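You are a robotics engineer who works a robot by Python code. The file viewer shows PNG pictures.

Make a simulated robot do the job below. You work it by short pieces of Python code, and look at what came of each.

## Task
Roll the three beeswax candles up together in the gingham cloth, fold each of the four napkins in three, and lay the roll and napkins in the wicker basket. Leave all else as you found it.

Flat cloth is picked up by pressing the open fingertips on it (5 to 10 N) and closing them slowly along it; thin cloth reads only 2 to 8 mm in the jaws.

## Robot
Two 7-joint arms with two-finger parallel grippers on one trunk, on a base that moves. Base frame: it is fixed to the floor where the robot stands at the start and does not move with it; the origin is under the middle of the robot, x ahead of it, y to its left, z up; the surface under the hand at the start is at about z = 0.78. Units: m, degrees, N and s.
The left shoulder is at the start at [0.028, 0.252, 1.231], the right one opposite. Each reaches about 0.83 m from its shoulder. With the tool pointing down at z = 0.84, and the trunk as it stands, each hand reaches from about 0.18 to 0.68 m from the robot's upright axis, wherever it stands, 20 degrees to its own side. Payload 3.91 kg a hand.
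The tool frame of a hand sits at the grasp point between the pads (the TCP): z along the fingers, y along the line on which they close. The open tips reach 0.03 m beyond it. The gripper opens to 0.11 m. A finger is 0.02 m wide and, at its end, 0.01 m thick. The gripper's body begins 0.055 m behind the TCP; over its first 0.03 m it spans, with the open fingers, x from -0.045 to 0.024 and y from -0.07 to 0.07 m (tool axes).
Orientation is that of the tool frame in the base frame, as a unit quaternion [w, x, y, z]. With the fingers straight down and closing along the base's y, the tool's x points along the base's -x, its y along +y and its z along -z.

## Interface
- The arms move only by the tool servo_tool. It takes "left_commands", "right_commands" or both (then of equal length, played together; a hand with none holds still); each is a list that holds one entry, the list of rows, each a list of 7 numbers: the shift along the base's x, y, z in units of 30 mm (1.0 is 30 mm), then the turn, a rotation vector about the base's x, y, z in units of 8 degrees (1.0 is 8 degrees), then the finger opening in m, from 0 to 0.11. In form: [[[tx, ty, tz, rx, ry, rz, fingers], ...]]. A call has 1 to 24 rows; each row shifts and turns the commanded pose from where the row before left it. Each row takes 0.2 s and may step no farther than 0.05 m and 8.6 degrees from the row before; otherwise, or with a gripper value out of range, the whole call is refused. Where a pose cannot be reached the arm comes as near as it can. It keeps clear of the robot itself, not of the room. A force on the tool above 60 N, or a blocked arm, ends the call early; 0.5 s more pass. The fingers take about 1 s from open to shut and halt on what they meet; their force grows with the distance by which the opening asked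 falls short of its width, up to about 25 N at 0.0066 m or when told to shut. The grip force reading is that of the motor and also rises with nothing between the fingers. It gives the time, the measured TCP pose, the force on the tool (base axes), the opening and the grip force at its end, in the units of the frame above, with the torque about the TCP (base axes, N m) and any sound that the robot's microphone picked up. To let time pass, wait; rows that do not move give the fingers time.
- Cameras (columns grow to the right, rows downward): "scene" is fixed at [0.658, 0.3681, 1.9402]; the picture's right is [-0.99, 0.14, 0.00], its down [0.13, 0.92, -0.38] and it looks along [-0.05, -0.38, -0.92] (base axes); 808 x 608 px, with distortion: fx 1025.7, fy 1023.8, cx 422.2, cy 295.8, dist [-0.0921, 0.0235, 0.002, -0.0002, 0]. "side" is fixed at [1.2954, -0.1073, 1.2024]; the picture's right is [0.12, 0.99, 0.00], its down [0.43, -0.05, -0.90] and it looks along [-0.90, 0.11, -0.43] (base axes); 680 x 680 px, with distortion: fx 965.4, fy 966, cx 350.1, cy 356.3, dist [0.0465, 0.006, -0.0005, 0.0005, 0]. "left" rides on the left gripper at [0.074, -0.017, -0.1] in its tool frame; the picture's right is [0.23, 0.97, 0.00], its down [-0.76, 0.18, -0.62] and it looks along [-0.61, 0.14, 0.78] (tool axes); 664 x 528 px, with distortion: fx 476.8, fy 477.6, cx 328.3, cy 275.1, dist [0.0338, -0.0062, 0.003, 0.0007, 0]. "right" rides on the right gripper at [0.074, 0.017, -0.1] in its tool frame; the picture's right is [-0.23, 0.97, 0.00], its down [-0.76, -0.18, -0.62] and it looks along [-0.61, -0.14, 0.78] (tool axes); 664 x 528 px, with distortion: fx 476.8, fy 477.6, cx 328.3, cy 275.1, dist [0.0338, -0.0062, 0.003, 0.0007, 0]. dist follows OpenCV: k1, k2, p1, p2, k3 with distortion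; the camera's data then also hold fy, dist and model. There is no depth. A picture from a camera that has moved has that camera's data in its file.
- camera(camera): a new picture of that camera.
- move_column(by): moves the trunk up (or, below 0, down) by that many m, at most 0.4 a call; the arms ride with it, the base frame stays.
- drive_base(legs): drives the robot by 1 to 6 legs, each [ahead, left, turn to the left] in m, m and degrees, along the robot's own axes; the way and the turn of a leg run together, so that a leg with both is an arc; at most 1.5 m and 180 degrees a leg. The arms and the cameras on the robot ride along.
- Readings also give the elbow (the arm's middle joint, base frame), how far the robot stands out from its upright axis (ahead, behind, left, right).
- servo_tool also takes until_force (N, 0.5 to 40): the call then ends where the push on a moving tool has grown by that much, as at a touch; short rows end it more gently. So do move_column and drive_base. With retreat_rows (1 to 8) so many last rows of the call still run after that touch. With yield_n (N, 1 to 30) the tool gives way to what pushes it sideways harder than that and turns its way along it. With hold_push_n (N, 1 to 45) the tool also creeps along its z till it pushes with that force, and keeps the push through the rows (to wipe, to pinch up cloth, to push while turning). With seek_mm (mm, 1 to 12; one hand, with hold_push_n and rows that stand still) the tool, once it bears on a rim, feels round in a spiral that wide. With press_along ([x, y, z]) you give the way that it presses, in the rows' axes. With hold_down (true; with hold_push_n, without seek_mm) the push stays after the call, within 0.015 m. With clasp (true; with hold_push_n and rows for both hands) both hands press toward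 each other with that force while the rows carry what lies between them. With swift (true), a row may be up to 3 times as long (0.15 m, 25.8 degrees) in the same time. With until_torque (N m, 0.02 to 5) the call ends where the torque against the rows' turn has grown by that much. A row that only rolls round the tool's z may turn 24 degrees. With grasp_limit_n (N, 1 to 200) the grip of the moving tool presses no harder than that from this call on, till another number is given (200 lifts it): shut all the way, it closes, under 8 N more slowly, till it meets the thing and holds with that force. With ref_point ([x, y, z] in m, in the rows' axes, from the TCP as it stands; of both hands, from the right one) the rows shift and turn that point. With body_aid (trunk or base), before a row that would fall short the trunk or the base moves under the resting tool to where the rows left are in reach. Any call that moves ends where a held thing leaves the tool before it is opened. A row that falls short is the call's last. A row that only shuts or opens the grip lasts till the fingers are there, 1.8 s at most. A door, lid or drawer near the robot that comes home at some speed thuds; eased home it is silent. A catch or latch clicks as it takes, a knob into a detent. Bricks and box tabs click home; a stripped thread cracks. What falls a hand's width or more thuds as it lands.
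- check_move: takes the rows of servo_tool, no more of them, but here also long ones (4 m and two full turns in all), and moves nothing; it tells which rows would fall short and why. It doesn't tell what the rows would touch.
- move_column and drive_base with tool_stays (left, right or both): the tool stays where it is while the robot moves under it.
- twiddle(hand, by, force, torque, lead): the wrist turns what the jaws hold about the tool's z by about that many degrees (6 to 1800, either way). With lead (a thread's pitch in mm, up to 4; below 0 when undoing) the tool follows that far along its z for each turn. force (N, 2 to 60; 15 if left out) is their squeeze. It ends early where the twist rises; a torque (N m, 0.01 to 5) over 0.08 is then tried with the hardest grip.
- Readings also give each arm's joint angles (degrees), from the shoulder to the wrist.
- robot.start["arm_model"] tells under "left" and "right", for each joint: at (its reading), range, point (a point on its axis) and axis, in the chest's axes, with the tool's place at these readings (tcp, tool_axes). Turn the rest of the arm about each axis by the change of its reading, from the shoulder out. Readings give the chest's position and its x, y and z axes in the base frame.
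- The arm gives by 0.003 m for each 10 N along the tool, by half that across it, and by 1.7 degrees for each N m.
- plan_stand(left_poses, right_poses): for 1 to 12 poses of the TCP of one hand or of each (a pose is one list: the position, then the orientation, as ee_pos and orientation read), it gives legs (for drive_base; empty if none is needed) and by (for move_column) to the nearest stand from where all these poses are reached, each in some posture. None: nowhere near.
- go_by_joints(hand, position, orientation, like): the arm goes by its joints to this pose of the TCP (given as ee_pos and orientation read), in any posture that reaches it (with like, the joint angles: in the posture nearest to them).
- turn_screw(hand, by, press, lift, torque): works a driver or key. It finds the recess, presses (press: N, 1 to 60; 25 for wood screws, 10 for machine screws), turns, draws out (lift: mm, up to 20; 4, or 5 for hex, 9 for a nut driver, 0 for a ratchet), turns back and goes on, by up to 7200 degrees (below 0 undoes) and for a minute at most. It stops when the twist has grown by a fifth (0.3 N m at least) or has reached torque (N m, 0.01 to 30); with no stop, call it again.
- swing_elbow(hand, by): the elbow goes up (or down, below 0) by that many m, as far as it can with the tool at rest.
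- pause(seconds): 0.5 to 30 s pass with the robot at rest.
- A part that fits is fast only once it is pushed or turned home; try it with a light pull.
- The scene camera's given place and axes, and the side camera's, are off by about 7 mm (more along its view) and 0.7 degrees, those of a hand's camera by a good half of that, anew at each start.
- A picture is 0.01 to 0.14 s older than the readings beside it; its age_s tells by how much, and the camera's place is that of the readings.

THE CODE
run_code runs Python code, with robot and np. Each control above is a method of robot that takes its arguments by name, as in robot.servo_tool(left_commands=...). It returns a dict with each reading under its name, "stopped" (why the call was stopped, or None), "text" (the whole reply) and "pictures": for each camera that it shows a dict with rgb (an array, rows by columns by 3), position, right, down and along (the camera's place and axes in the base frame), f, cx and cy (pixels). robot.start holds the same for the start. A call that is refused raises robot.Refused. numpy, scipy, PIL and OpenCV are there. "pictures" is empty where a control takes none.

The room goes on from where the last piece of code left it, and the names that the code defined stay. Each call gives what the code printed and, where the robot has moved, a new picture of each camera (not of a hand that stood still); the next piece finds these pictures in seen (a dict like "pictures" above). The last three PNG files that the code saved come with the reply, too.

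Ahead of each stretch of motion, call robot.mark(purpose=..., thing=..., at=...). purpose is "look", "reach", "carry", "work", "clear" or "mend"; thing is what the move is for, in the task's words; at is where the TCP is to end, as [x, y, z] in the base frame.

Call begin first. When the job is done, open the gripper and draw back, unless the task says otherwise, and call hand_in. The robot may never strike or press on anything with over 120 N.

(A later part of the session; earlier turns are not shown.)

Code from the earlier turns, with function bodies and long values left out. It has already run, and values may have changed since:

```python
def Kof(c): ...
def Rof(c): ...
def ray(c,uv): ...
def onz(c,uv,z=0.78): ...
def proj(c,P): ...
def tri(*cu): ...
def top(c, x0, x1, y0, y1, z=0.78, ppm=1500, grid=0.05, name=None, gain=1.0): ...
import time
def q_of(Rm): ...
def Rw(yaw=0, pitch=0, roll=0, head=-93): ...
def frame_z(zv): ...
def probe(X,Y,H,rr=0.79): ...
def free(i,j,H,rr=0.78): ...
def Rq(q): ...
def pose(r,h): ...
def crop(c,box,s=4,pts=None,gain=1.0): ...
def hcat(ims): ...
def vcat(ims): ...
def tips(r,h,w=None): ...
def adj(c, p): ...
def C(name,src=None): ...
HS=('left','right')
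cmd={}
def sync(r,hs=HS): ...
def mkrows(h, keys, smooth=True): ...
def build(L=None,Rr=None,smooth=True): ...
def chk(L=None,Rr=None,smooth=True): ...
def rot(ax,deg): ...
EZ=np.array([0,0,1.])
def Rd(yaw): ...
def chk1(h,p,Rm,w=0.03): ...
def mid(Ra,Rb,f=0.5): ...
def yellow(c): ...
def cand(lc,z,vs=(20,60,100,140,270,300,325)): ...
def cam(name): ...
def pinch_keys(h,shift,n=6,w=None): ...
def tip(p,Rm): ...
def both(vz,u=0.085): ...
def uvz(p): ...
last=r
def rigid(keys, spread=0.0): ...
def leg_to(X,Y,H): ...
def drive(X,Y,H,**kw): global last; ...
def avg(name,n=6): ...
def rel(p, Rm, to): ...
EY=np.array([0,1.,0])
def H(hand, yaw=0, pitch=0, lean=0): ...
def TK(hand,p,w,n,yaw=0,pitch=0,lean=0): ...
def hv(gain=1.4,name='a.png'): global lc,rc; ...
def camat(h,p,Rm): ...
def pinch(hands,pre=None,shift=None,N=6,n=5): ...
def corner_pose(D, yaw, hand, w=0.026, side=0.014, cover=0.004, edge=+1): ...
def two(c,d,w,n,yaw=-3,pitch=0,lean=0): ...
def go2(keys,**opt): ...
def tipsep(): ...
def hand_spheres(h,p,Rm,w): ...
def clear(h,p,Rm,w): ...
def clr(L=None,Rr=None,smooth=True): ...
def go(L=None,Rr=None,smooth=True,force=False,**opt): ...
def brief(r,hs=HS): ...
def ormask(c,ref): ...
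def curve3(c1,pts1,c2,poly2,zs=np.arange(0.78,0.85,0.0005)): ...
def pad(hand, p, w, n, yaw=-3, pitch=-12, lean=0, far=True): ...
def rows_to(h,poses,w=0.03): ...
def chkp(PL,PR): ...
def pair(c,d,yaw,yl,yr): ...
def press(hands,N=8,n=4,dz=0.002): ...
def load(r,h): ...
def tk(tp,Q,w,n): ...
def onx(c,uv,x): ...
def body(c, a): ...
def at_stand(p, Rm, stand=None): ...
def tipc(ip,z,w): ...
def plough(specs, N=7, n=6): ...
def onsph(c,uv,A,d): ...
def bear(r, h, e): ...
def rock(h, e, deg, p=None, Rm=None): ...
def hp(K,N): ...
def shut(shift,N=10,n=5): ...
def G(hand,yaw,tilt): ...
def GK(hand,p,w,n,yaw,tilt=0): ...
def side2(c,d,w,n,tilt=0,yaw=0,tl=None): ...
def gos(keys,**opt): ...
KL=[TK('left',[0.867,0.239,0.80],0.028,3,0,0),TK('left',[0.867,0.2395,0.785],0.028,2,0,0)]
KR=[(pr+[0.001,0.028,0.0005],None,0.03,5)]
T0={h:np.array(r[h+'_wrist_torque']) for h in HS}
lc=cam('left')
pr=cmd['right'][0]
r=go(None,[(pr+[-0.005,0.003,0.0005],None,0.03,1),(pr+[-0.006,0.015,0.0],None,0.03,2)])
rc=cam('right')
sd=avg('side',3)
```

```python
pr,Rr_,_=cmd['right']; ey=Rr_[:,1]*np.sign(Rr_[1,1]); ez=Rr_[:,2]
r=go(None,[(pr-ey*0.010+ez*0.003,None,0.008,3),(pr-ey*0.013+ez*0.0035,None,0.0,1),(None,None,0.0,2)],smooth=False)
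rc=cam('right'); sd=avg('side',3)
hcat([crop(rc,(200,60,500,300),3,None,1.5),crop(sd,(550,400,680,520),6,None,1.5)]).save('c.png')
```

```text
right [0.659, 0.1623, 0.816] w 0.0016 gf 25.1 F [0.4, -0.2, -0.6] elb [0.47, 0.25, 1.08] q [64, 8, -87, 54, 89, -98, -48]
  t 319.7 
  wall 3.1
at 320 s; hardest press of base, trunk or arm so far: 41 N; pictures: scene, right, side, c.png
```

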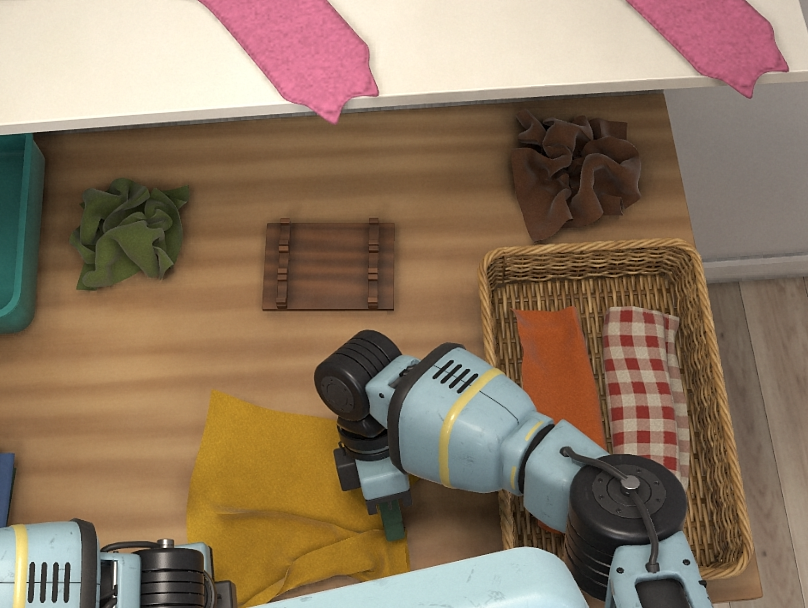

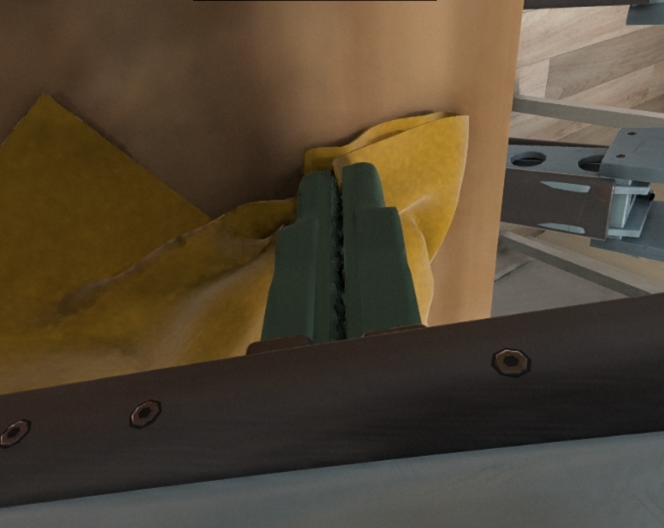

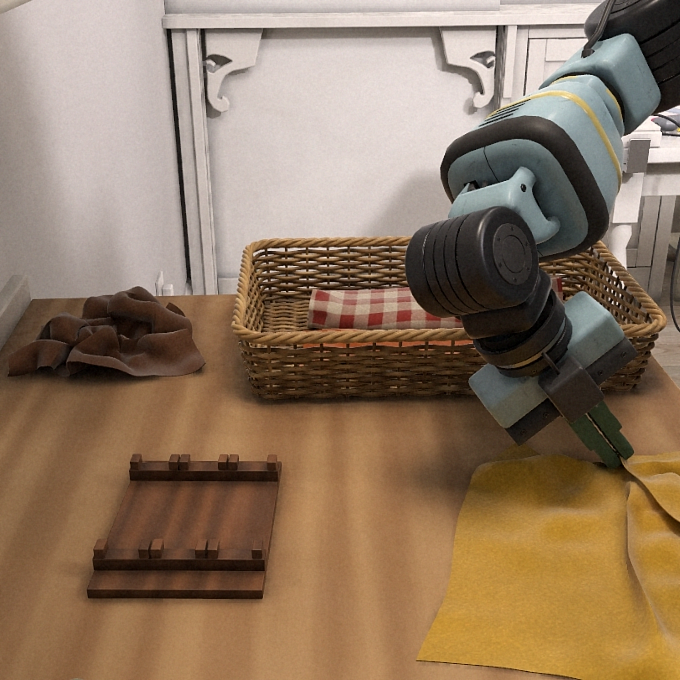

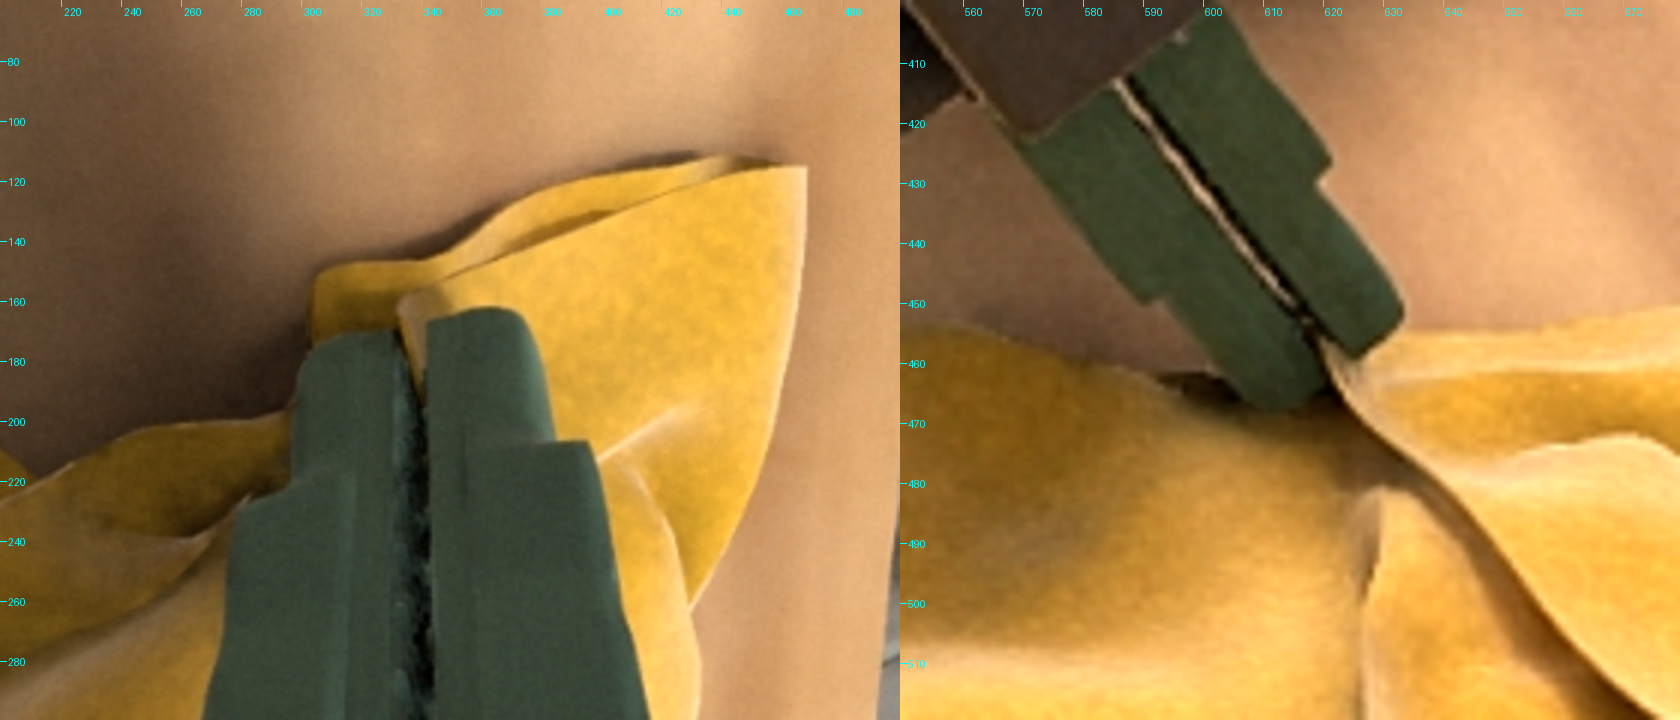

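```python
r=hp({'left':[(cmd['left'][0]-0.002*EZ,None,None,1),(None,None,None,3)]},9)
print(bear(r,'left',EY),r['left_wrist_torque'],r['left_contact_force'],pose(r,'left')[1].round(4))
lc=cam('left'); crop(lc,(200,60,500,300),3,None,1.5).save('c.png')
```

```text
left [0.867, 0.2395, 0.811] w 0.0269 gf 0.0 F [1.2, -0.9, 9.1] elb [1.12, 0.25, 1.18] q [84, 26, -125, 110, 62, -58, 4]
  t 320.8 
  wall 3.0
0.0062637362637362635 [0.09, -0.16, 0.02] [1.2, -0.9, 9.1] [[ 1.     0.     0.006]
 [-0.    -1.     0.004]
 [ 0.006 -0.004 -1.   ]]
at 321 s; hardest press of base, trunk or arm so far: 41 N; pictures: scene, left, side, c.png
```

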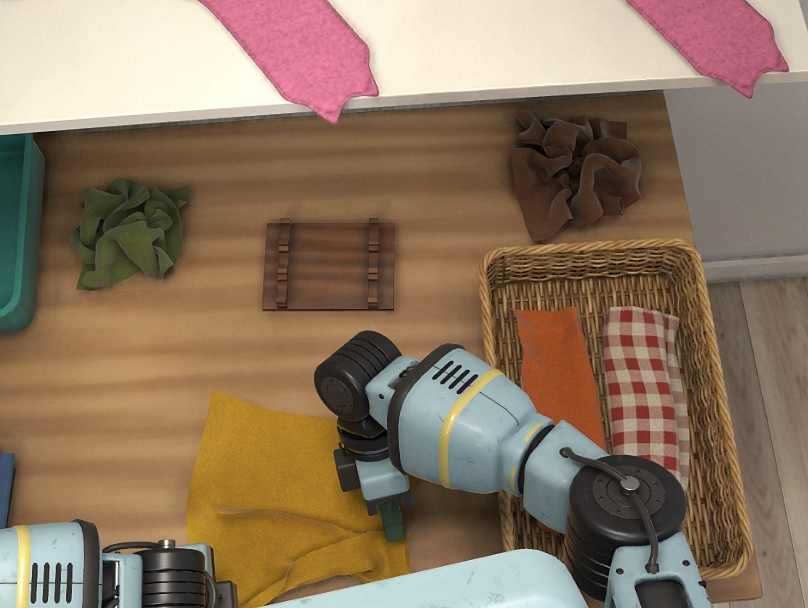

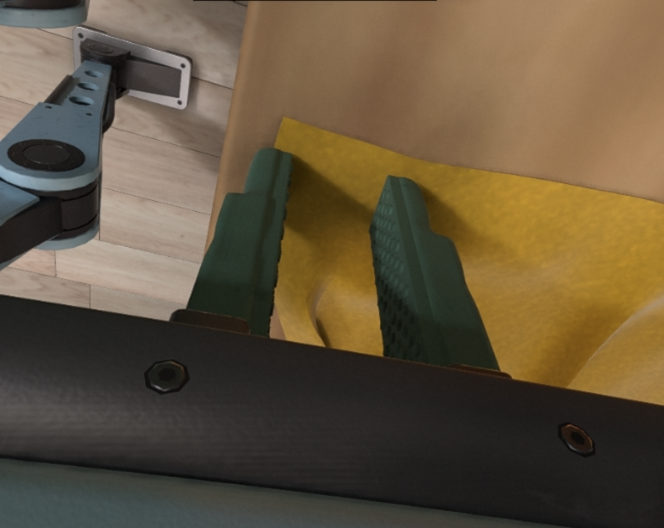

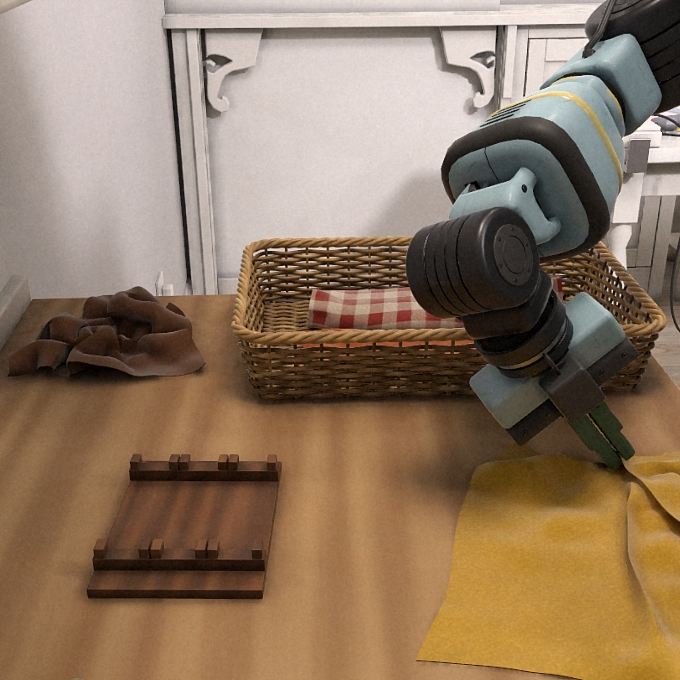

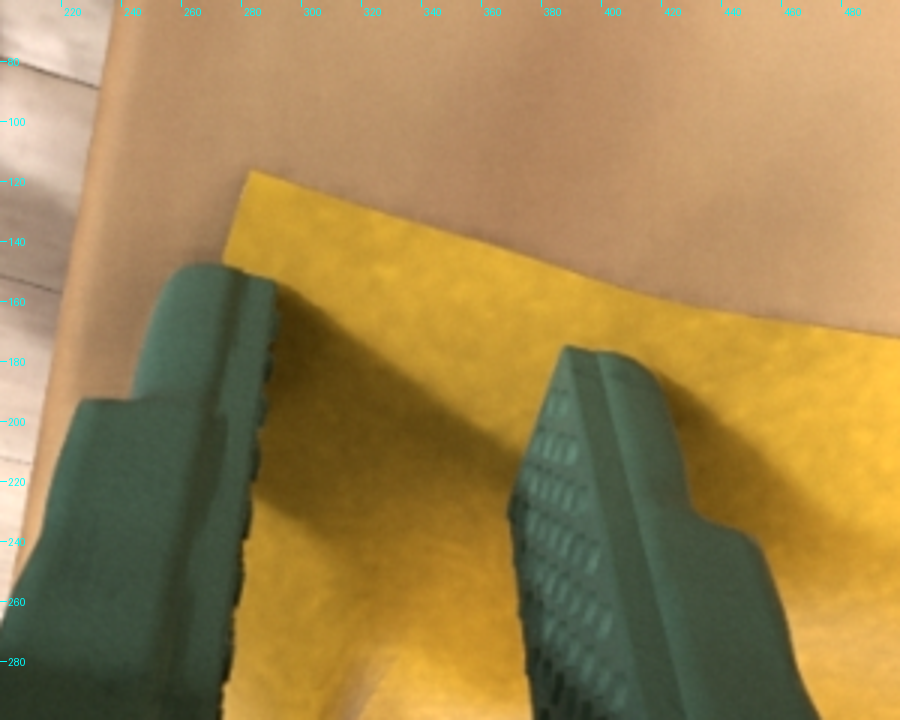

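```python
r=shut({'left':[0,-0.004,0]},N=9)
if r['left_gripper_width']>0.001:
    robot.mark(purpose="work",thing="yellow napkin: hang flat by two corners",at=[0.745,0.02,1.08])
    KL=[TK('left',[0.866,0.228,0.81],0.0,2,0,0),TK('left',[0.864,0.15,0.93],0.0,4,0,12),TK('left',[0.862,0.05,1.015],0.0,4,0,28),TK('left',[0.861,0.0,1.045],0.0,3,0,35)]
    KR=[TK('right',[0.655,0.185,0.825],0.0,2,4,-24),TK('right',[0.640,0.14,0.95],0.0,4,0,4),TK('right',[0.632,0.05,1.038],0.0,4,0,26),TK('right',[0.629,0.0,1.068],0.0,3,0,35)]
    print(clr(KL,KR)); r=go(KL,KR); print(tipsep())
    time.sleep(0.7); sd=cam('side'); crop(sd,(320,80,560,660),1.8,None,1.5).save('a.png')
```

```text
left [0.8661, 0.2362, 0.8111] w 0.0 gf 10.0 F [-0.7, 0.3, 8.0] elb [1.12, 0.25, 1.18] q [84, 26, -125, 109, 63, -57, 3]
  t 328.4 
  wall 18.9
at 328 s; hardest press of base, trunk or arm so far: 41 N; pictures: scene, left, side
```

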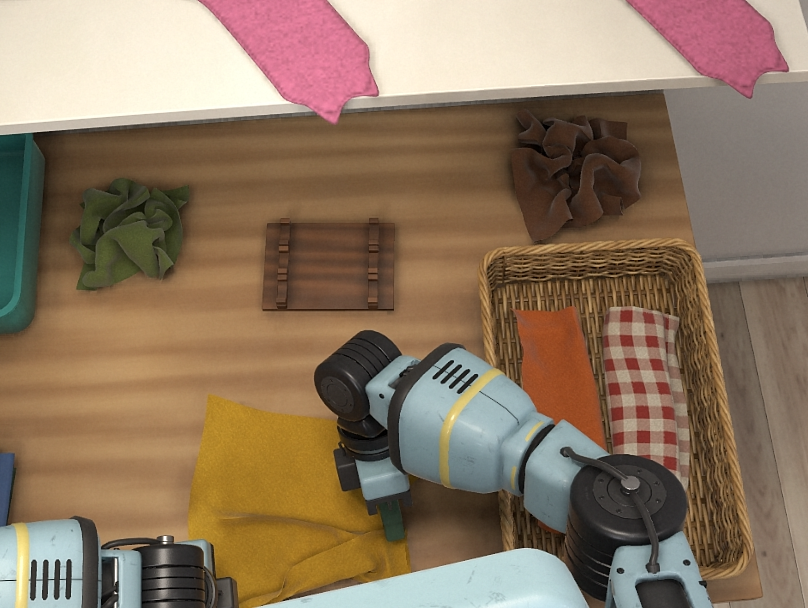

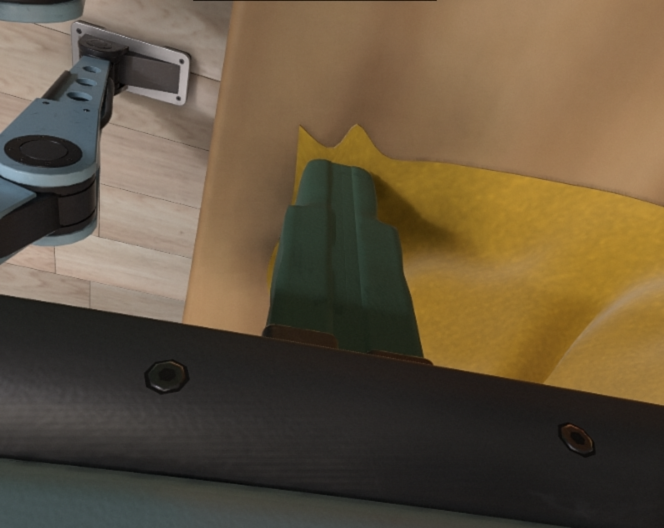

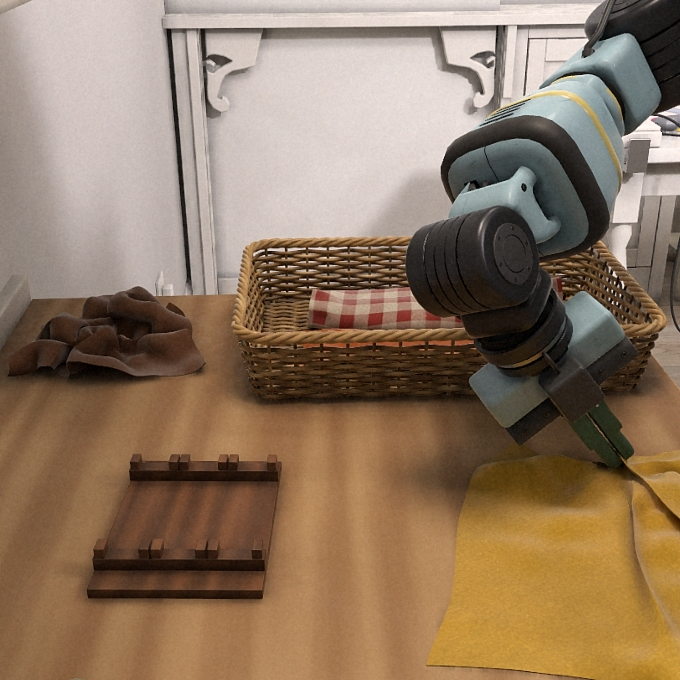

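```python
robot.mark(purpose="mend",thing="yellow napkin: left corner, wider pinch",at=[0.867,0.228,0.811])
r=go([TK('left',[0.8665,0.236,0.789],0.006,1,0,0),TK('left',[0.867,0.234,0.789],0.036,3,0,0)],smooth=False)
lc=cam('left'); crop(lc,(200,60,500,300),3,None,1.5).save('c.png'); top(lc,0.82,0.92,0.19,0.28,z=0.783,ppm=7000,grid=0.01,gain=1.3,name='b.png')
```

```text
left [0.868, 0.2338, 0.8179] w 0.036 gf 0.1 F [-0.8, -0.3, 0.2] elb [1.12, 0.25, 1.18] q [85, 27, -125, 110, 63, -58, 4]
  t 329.7 
  wall 2.5
at 330 s; hardest press of base, trunk or arm so far: 41 N; pictures: scene, left, side, c.png, b.png
```

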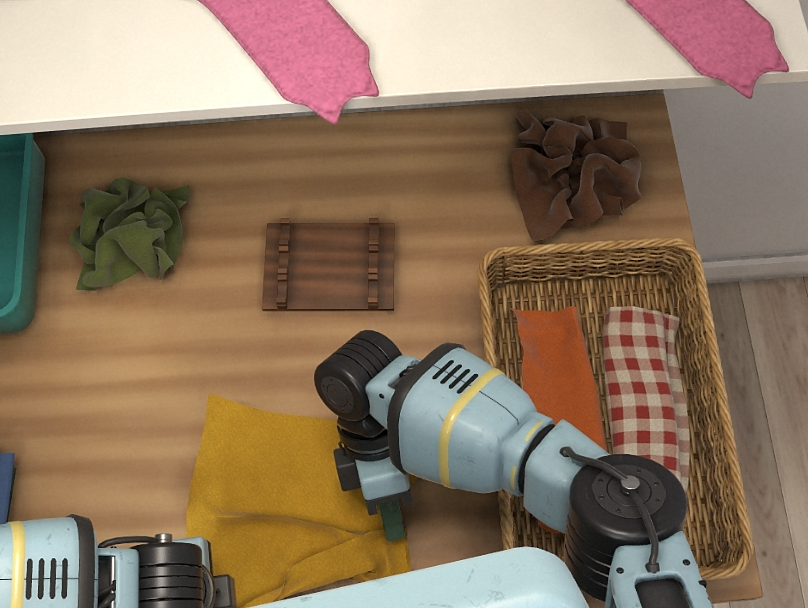

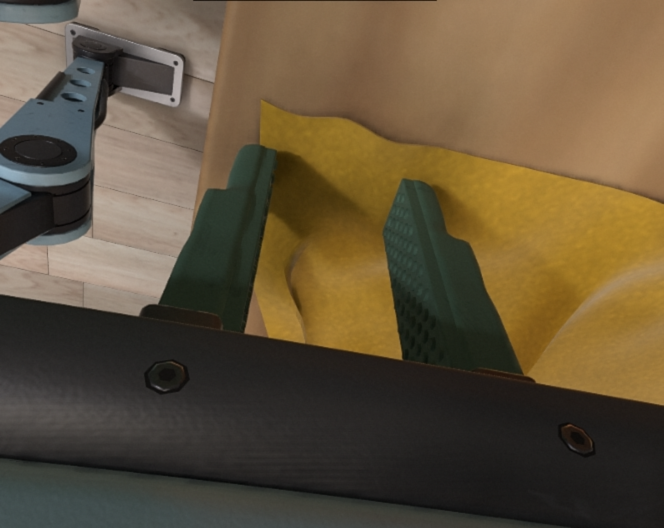

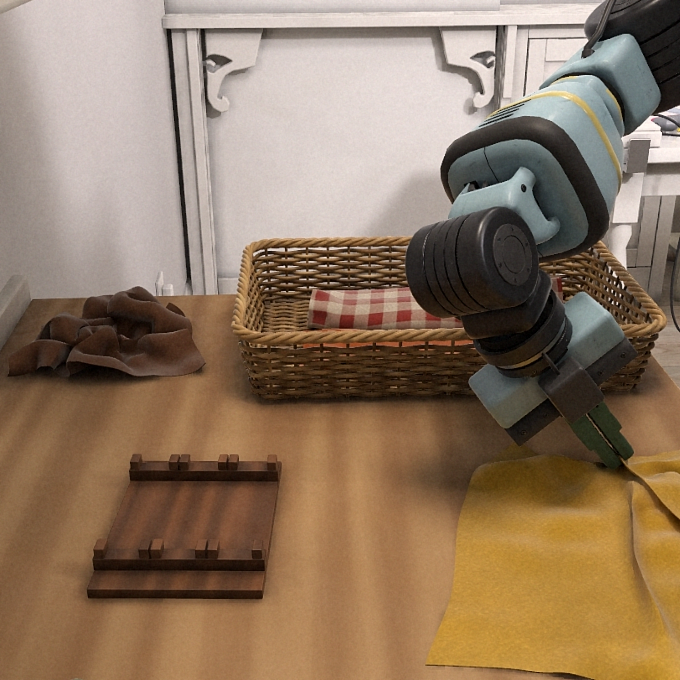

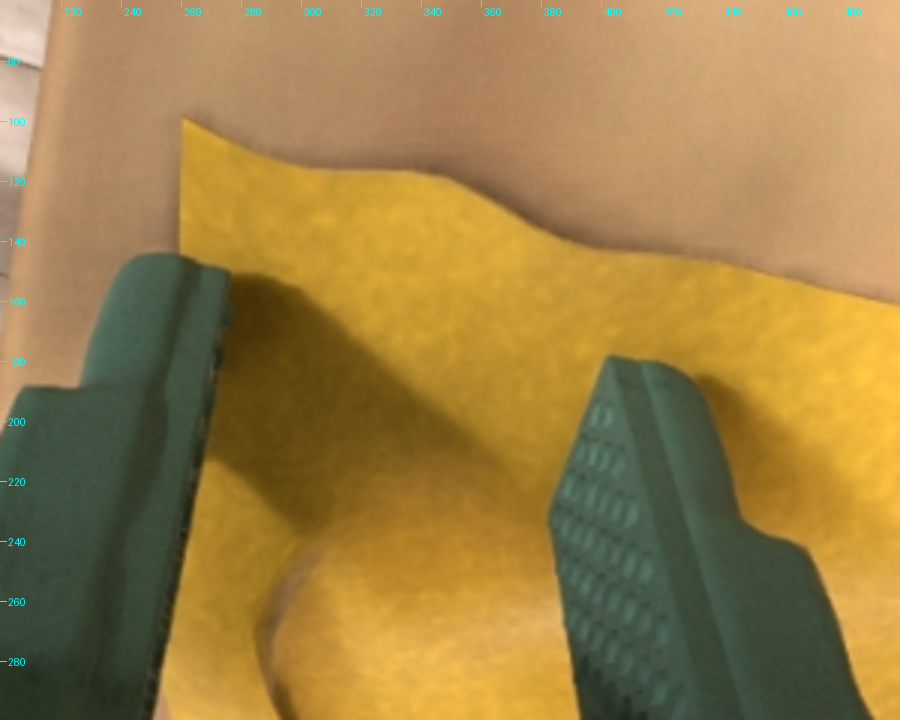

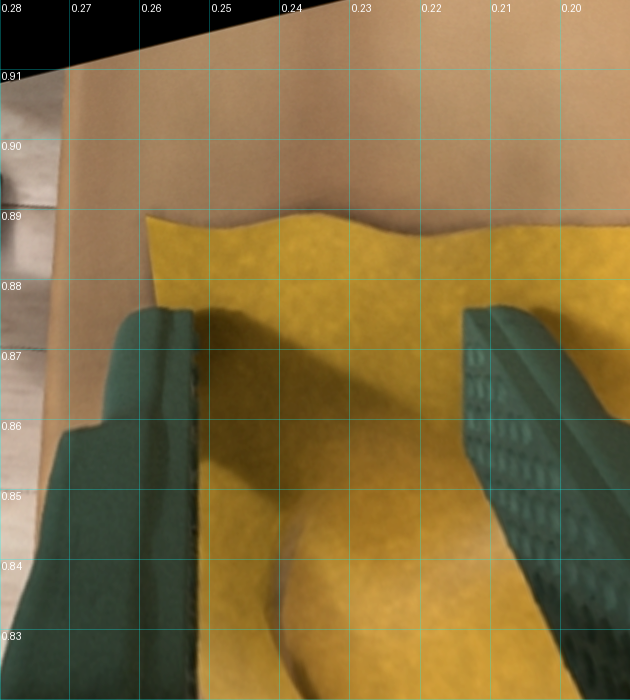

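```python
r=pinch(['left'],{'left':[0.001,-0.0005,-0.003]},{'left':[0,-0.010,0]},N=8)
lc=cam('left'); crop(lc,(200,60,500,300),3,None,1.5).save('c.png')
```

```text
left [0.8683, 0.2235, 0.8109] w 0.0066 gf 2.8 F [-0.5, 0.9, 8.5] elb [1.12, 0.25, 1.18] q [84, 27, -124, 107, 64, -57, 0]
  t 332.3 
  wall 6.2
at 332 s; hardest press of base, trunk or arm so far: 41 N; pictures: scene, left, side, c.png
```

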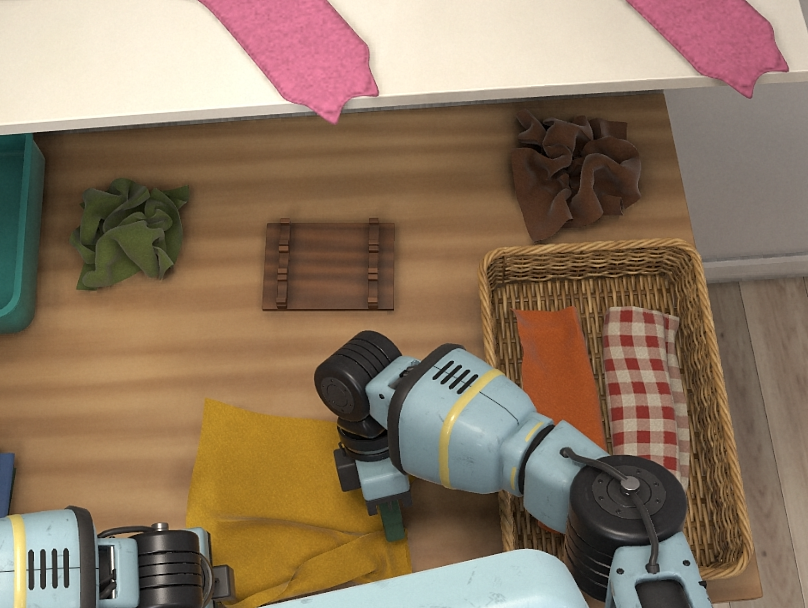

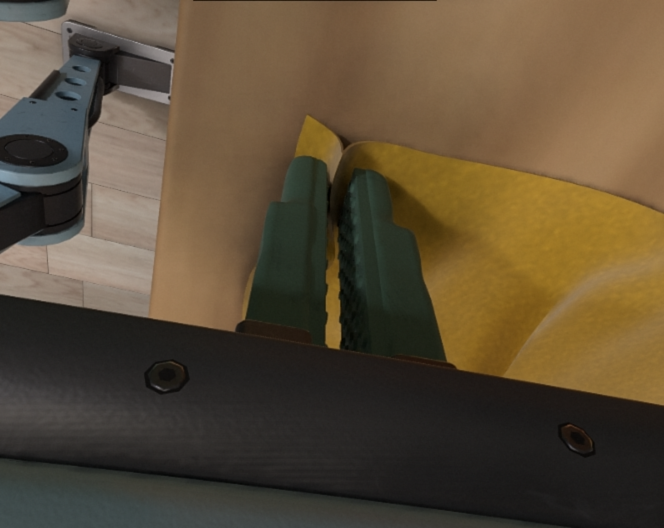

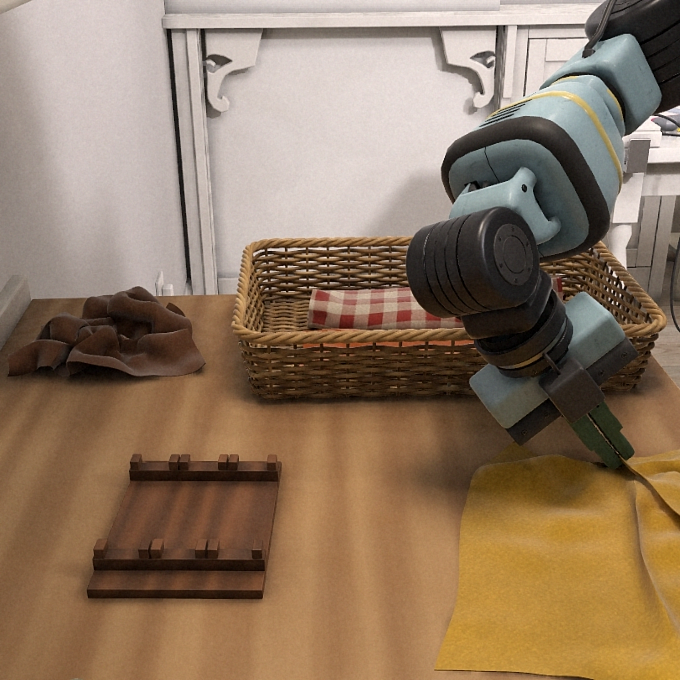

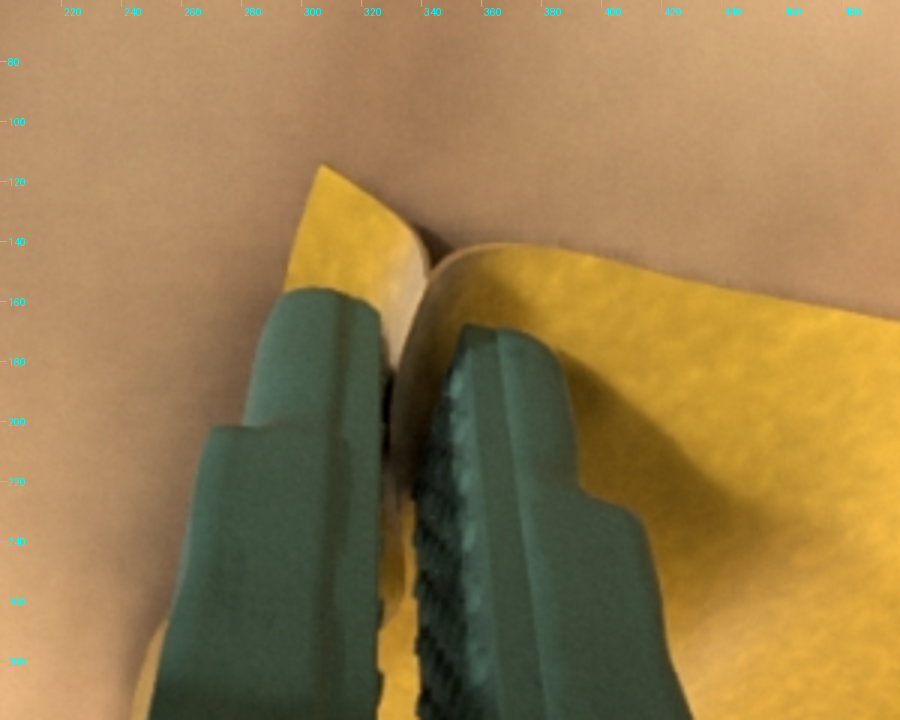

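```python
robot.mark(purpose="work",thing="yellow napkin: hang flat by two corners",at=[0.745,0.02,1.08])
KL=[TK('left',[0.868,0.222,0.792],0.0,2,0,0),TK('left',[0.866,0.205,0.83],0.0,2,0,3)]
KR=[TK('right',[0.657,0.184,0.806],0.0,2,5,-30),TK('right',[0.648,0.185,0.85],0.0,2,3,-16)]
r=go(KL,KR); print(tipsep())
```

```text
off right [0.1 0.2 2.6] 0.3
  left [0.8669, 0.2066, 0.8592] w 0.0021 gf 23.9 F [-0.7, -0.5, -0.2] elb [1.13, 0.24, 1.21] q [90, 29, -122, 112, 65, -61, 2]
  right [0.6485, 0.1769, 0.8814] w 0.0016 gf 24.6 F [0.5, 0.1, -0.6] elb [0.37, 0.25, 1.11] q [68, 25, -86, 94, 78, -90, -23]
  t 333.6 
  wall 3.7
([array([0.8669669 , 0.20486173, 0.82925048]), array([0.64793649, 0.1850898 , 0.85254502])], np.float64(0.22115127601636764))
at 334 s; hardest press of base, trunk or arm so far: 41 N; pictures: scene, right, left, side
```

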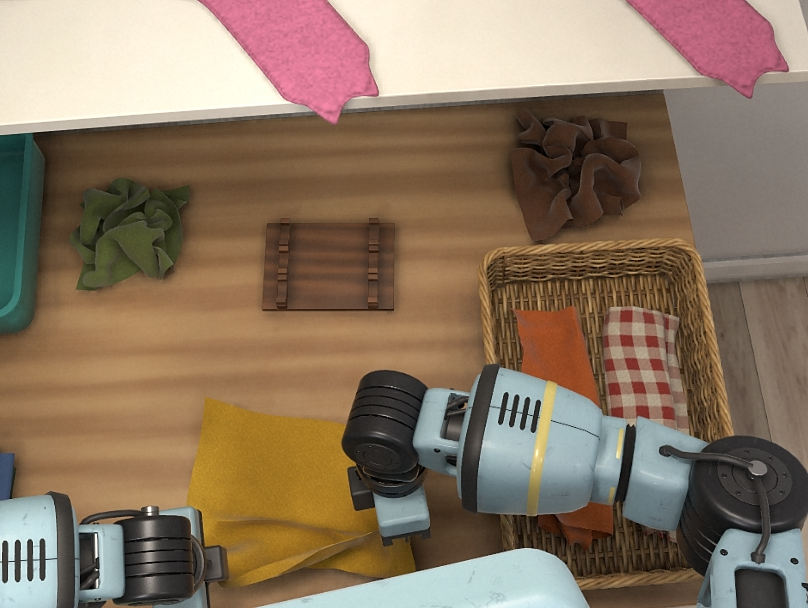

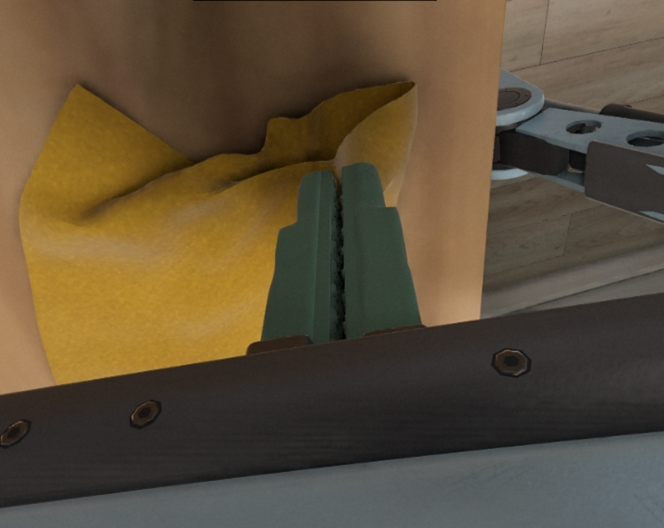

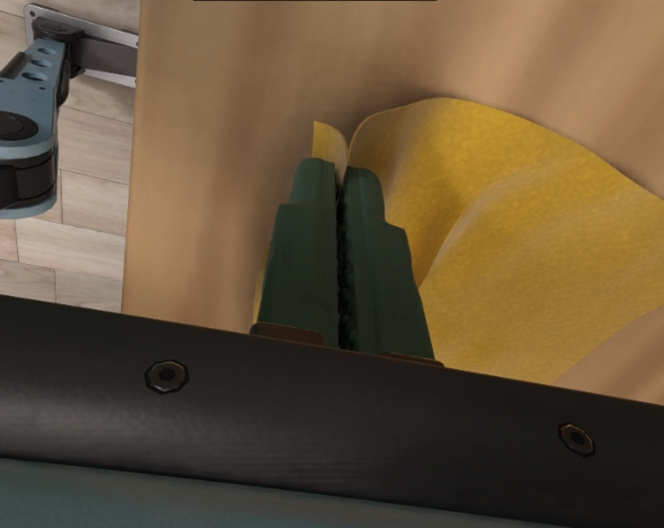

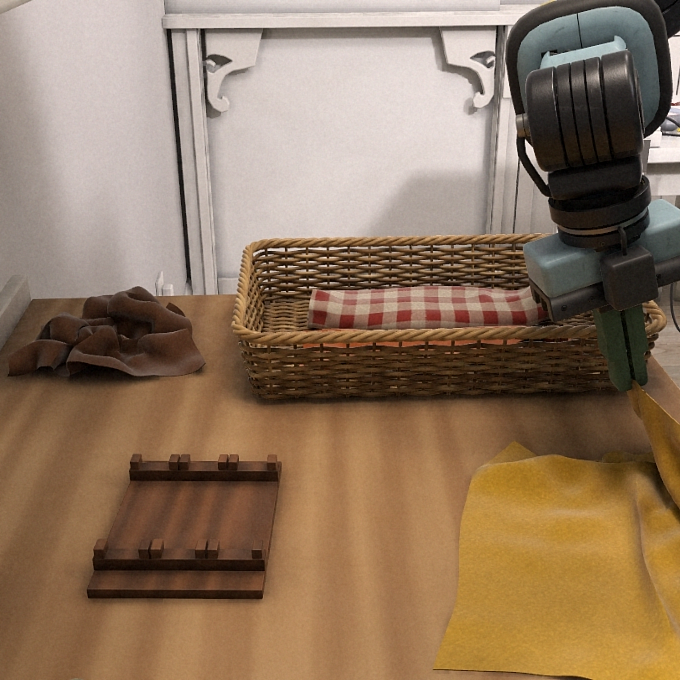

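```python
KL=[TK('left',[0.864,0.14,0.925],0.0,3,0,14),TK('left',[0.863,0.05,1.005],0.0,4,0,28),TK('left',[0.862,0.0,1.038],0.0,3,0,35)]
KR=[TK('right',[0.638,0.135,0.952],0.0,3,0,5),TK('right',[0.633,0.05,1.034],0.0,4,0,26),TK('right',[0.631,0.0,1.066],0.0,3,0,35)]
print(clr(KL,KR)); r=go(KL,KR); print(tipsep())
time.sleep(0.7); sd=cam('side'); crop(sd,(320,80,560,660),1.8,None,1.5).save('a.png')
```

```text
{'left': [0.287, 0.129, 0.162], 'right': [0.095, 0.112, 0.183]}
  off right [ 0.1 -0.8  2.6] 0.2
  left [0.863, 0.0172, 1.0619] w 0.0021 gf 23.2 F [-1.3, -0.2, -0.5] elb [1.13, 0.25, 1.31] q [109, 29, -113, 106, 58, -64, -3]
  right [0.6311, 0.0164, 1.0932] w 0.0016 gf 25.5 F [1.7, -0.1, -0.3] elb [0.34, 0.23, 1.22] q [87, 31, -81, 106, 50, -87, -15]
  t 337.4 
  wall 8.4
([array([ 8.63036624e-01, -2.33227963e-04,  1.03748523e+00]), array([ 6.31063906e-01, -8.16826668e-04,  1.06863214e+00])], np.float64(0.23405514986295328))
at 338 s; hardest press of base, trunk or arm so far: 41 N; pictures: scene, right, left, side, a.png
```

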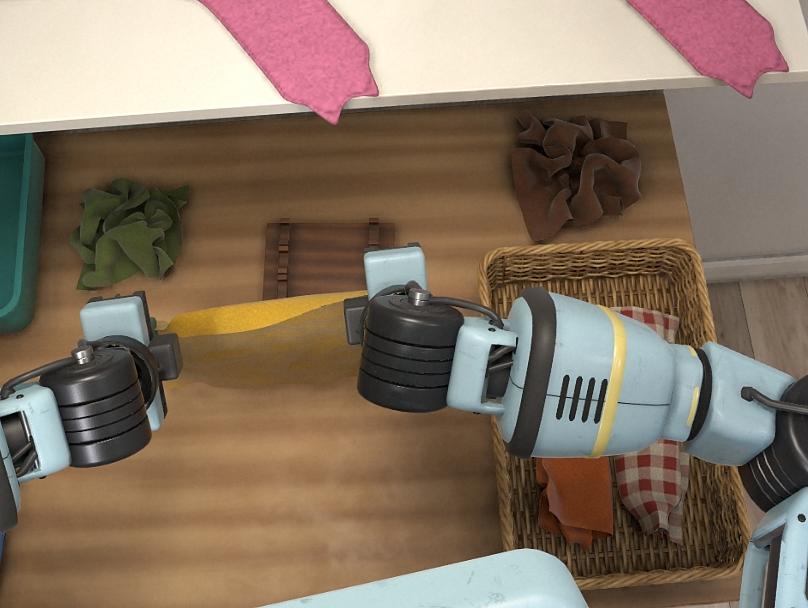

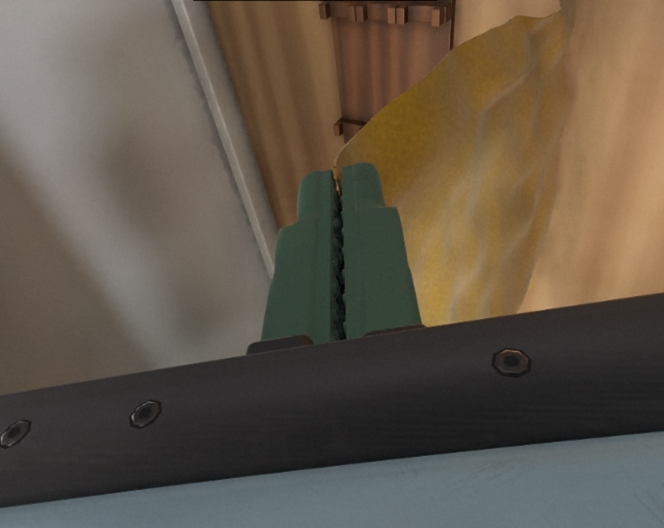

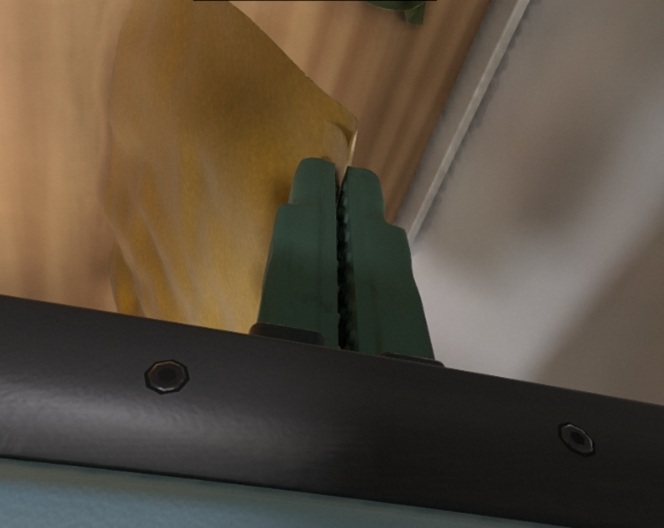

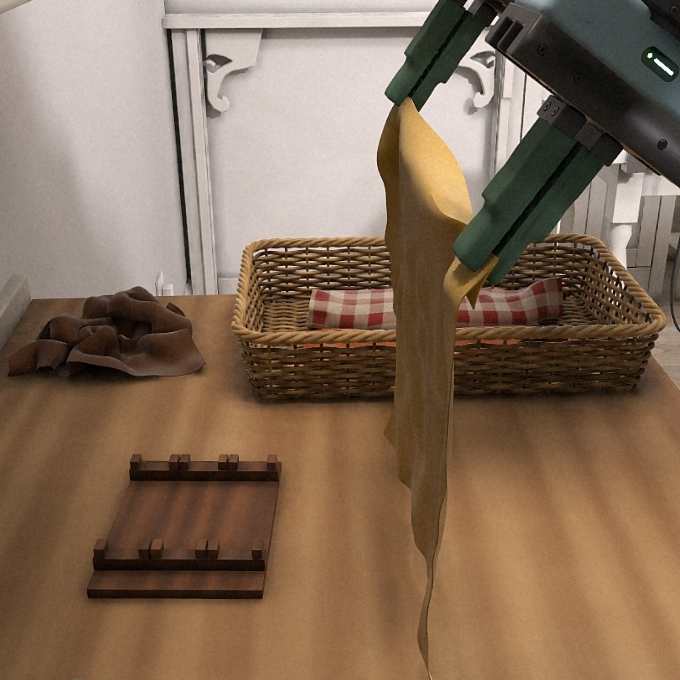

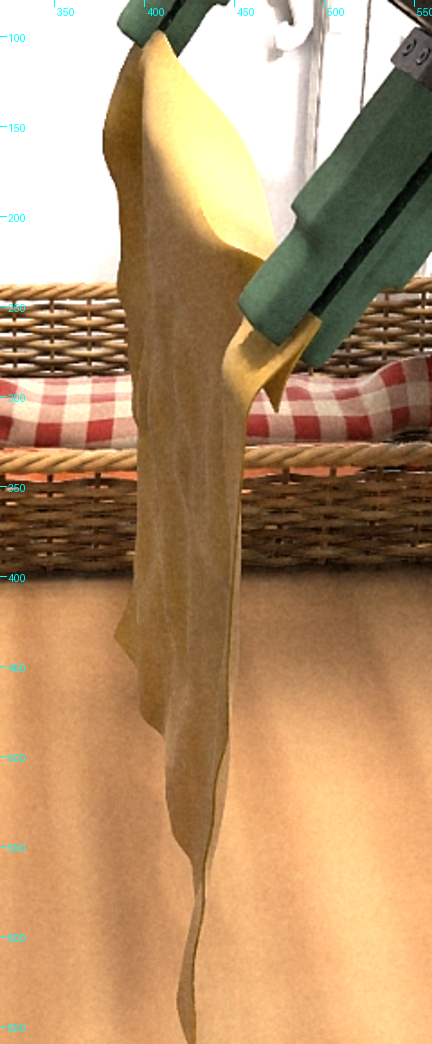

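```python
robot.mark(purpose="work",thing="yellow napkin: lay flat",at=[0.745,0.2,0.885])
def lr(y,z,pitch,n,dy=0.0,dz=0.028,xl=0.861,xr=0.633,w=0.0,pr=None):
    return TK('left',[xl,y,z],w,n,0,pitch),TK('right',[xr,y+dy,z+dz],w,n,0,pitch if pr is None else pr)
KK=[lr(0.018,1.020,33,2),lr(0.048,0.988,28,2),lr(0.127,0.915,16,4),lr(0.198,0.845,0,4)]
r=go([k[0] for k in KK],[k[1] for k in KK]); print(tipsep())
sc=avg('scene',3); top(sc,0.55,0.93,-0.06,0.26,z=0.783,ppm=2500,grid=0.05,gain=1.3,name='b.png')
```

```text
off right [ 0.4 -1.9  2.3] 0.3
  left [0.8624, 0.1969, 0.8743] w 0.0021 gf 23.6 F [-1.0, -0.5, 0.3] elb [1.12, 0.24, 1.22] q [92, 28, -121, 110, 73, -62, -3]
  right [0.6334, 0.1961, 0.9053] w 0.0016 gf 24.8 F [0.7, -0.1, -0.1] elb [0.33, 0.26, 1.12] q [69, 33, -88, 113, 64, -87, -8]
  t 341.5 
  wall 7.8
([array([0.86258036, 0.19678054, 0.84430078]), array([0.63340012, 0.19616   , 0.87530006])], np.float64(0.2312680717762921))
at 342 s; hardest press of base, trunk or arm so far: 41 N; pictures: scene, right, left, side, b.png
```

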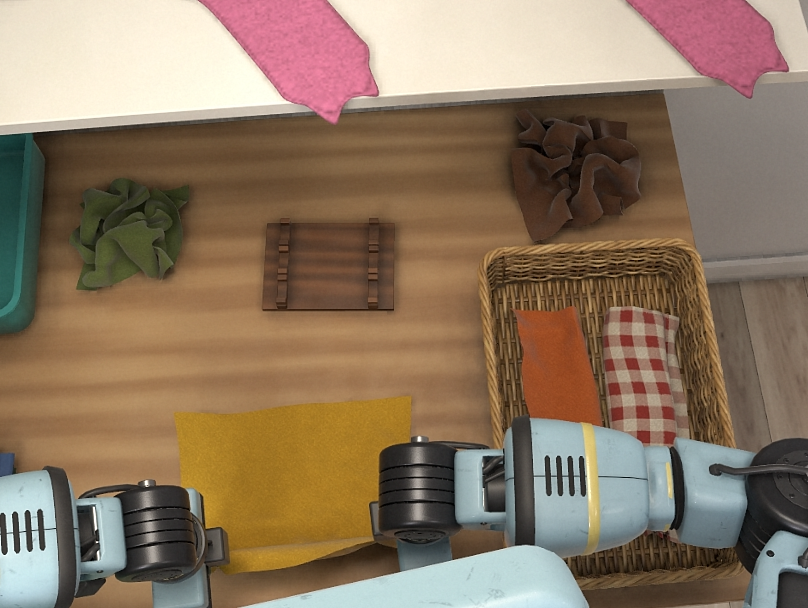

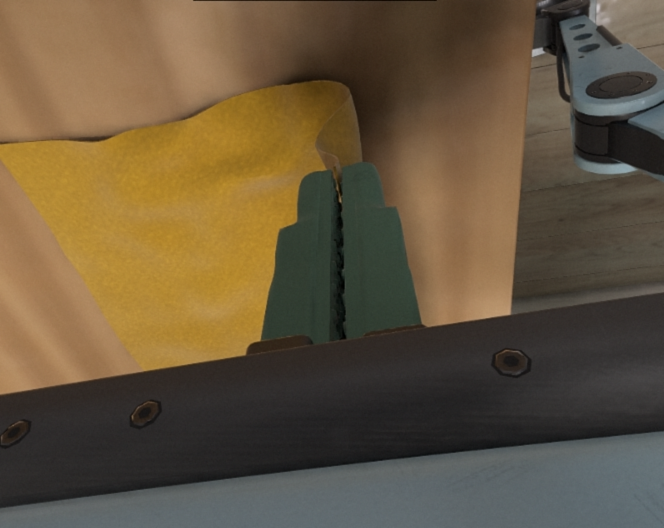

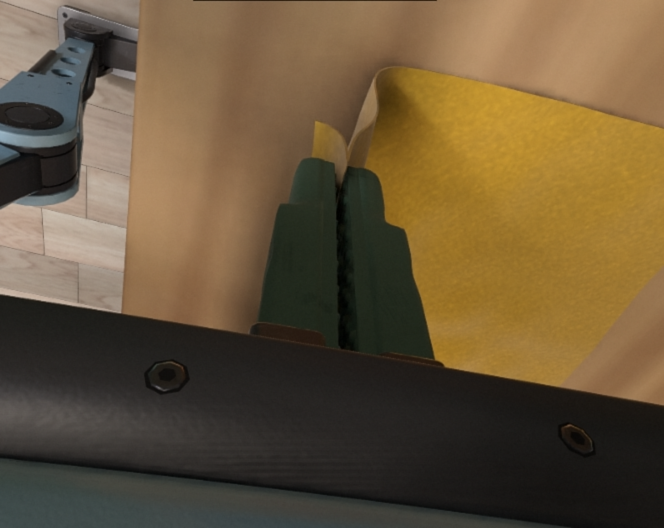

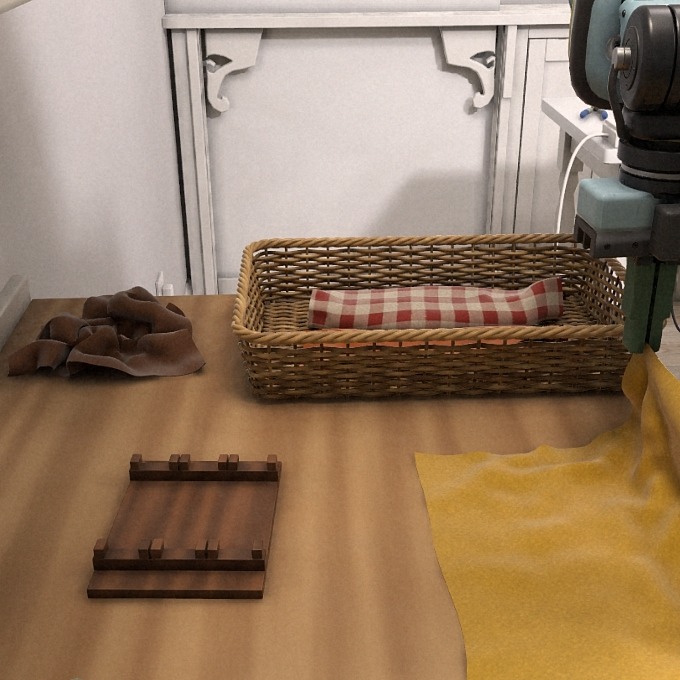

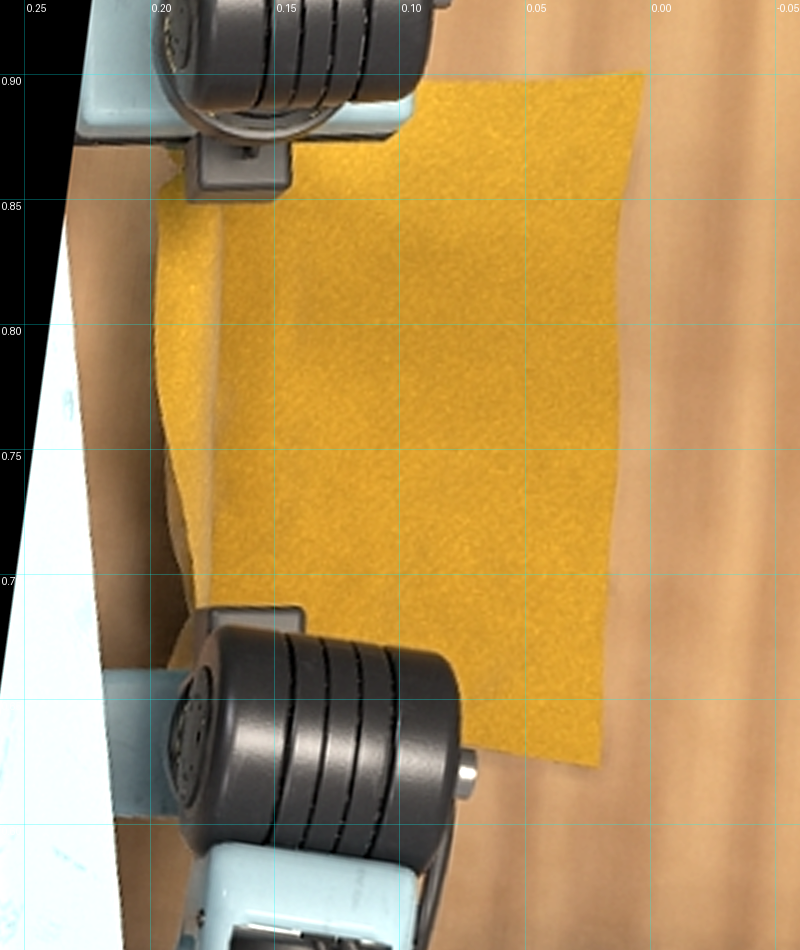

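```python
sync(last); cmd['left'][2]=cmd['right'][2]=0.0
robot.mark(purpose="work",thing="yellow napkin: fold near third over",at=[0.747,0.12,0.825])
KL=[TK('left',[0.862,0.176,0.838],0.0,2,0,-10),TK('left',[0.862,0.155,0.820],0.0,2,0,-22),TK('left',[0.862,0.143,0.799],0.0,2,0,-28)]
KR=[TK('right',[0.634,0.170,0.862],0.0,2,0,-10),TK('right',[0.634,0.141,0.830],0.0,2,0,-22),TK('right',[0.634,0.126,0.799],0.0,2,0,-28)]
r=go(KL,KR)
sc=avg('scene',3); top(sc,0.55,0.93,-0.06,0.26,z=0.79,ppm=2500,grid=0.05,gain=1.3,name='b.png')
```

```text
left [0.8615, 0.1294, 0.8264] w 0.0021 gf 23.5 F [-1.6, -0.7, 0.8] elb [1.05, 0.23, 1.15] q [79, 14, -112, 62, 108, -79, -47]
  right [0.6341, 0.1132, 0.8261] w 0.0016 gf 25.5 F [0.5, 0.1, -0.6] elb [0.44, 0.24, 1.1] q [67, 13, -85, 57, 86, -92, -46]
  t 343.3 
  wall 6.8
at 343 s; hardest press of base, trunk or arm so far: 41 N; pictures: scene, right, left, side, b.png
```

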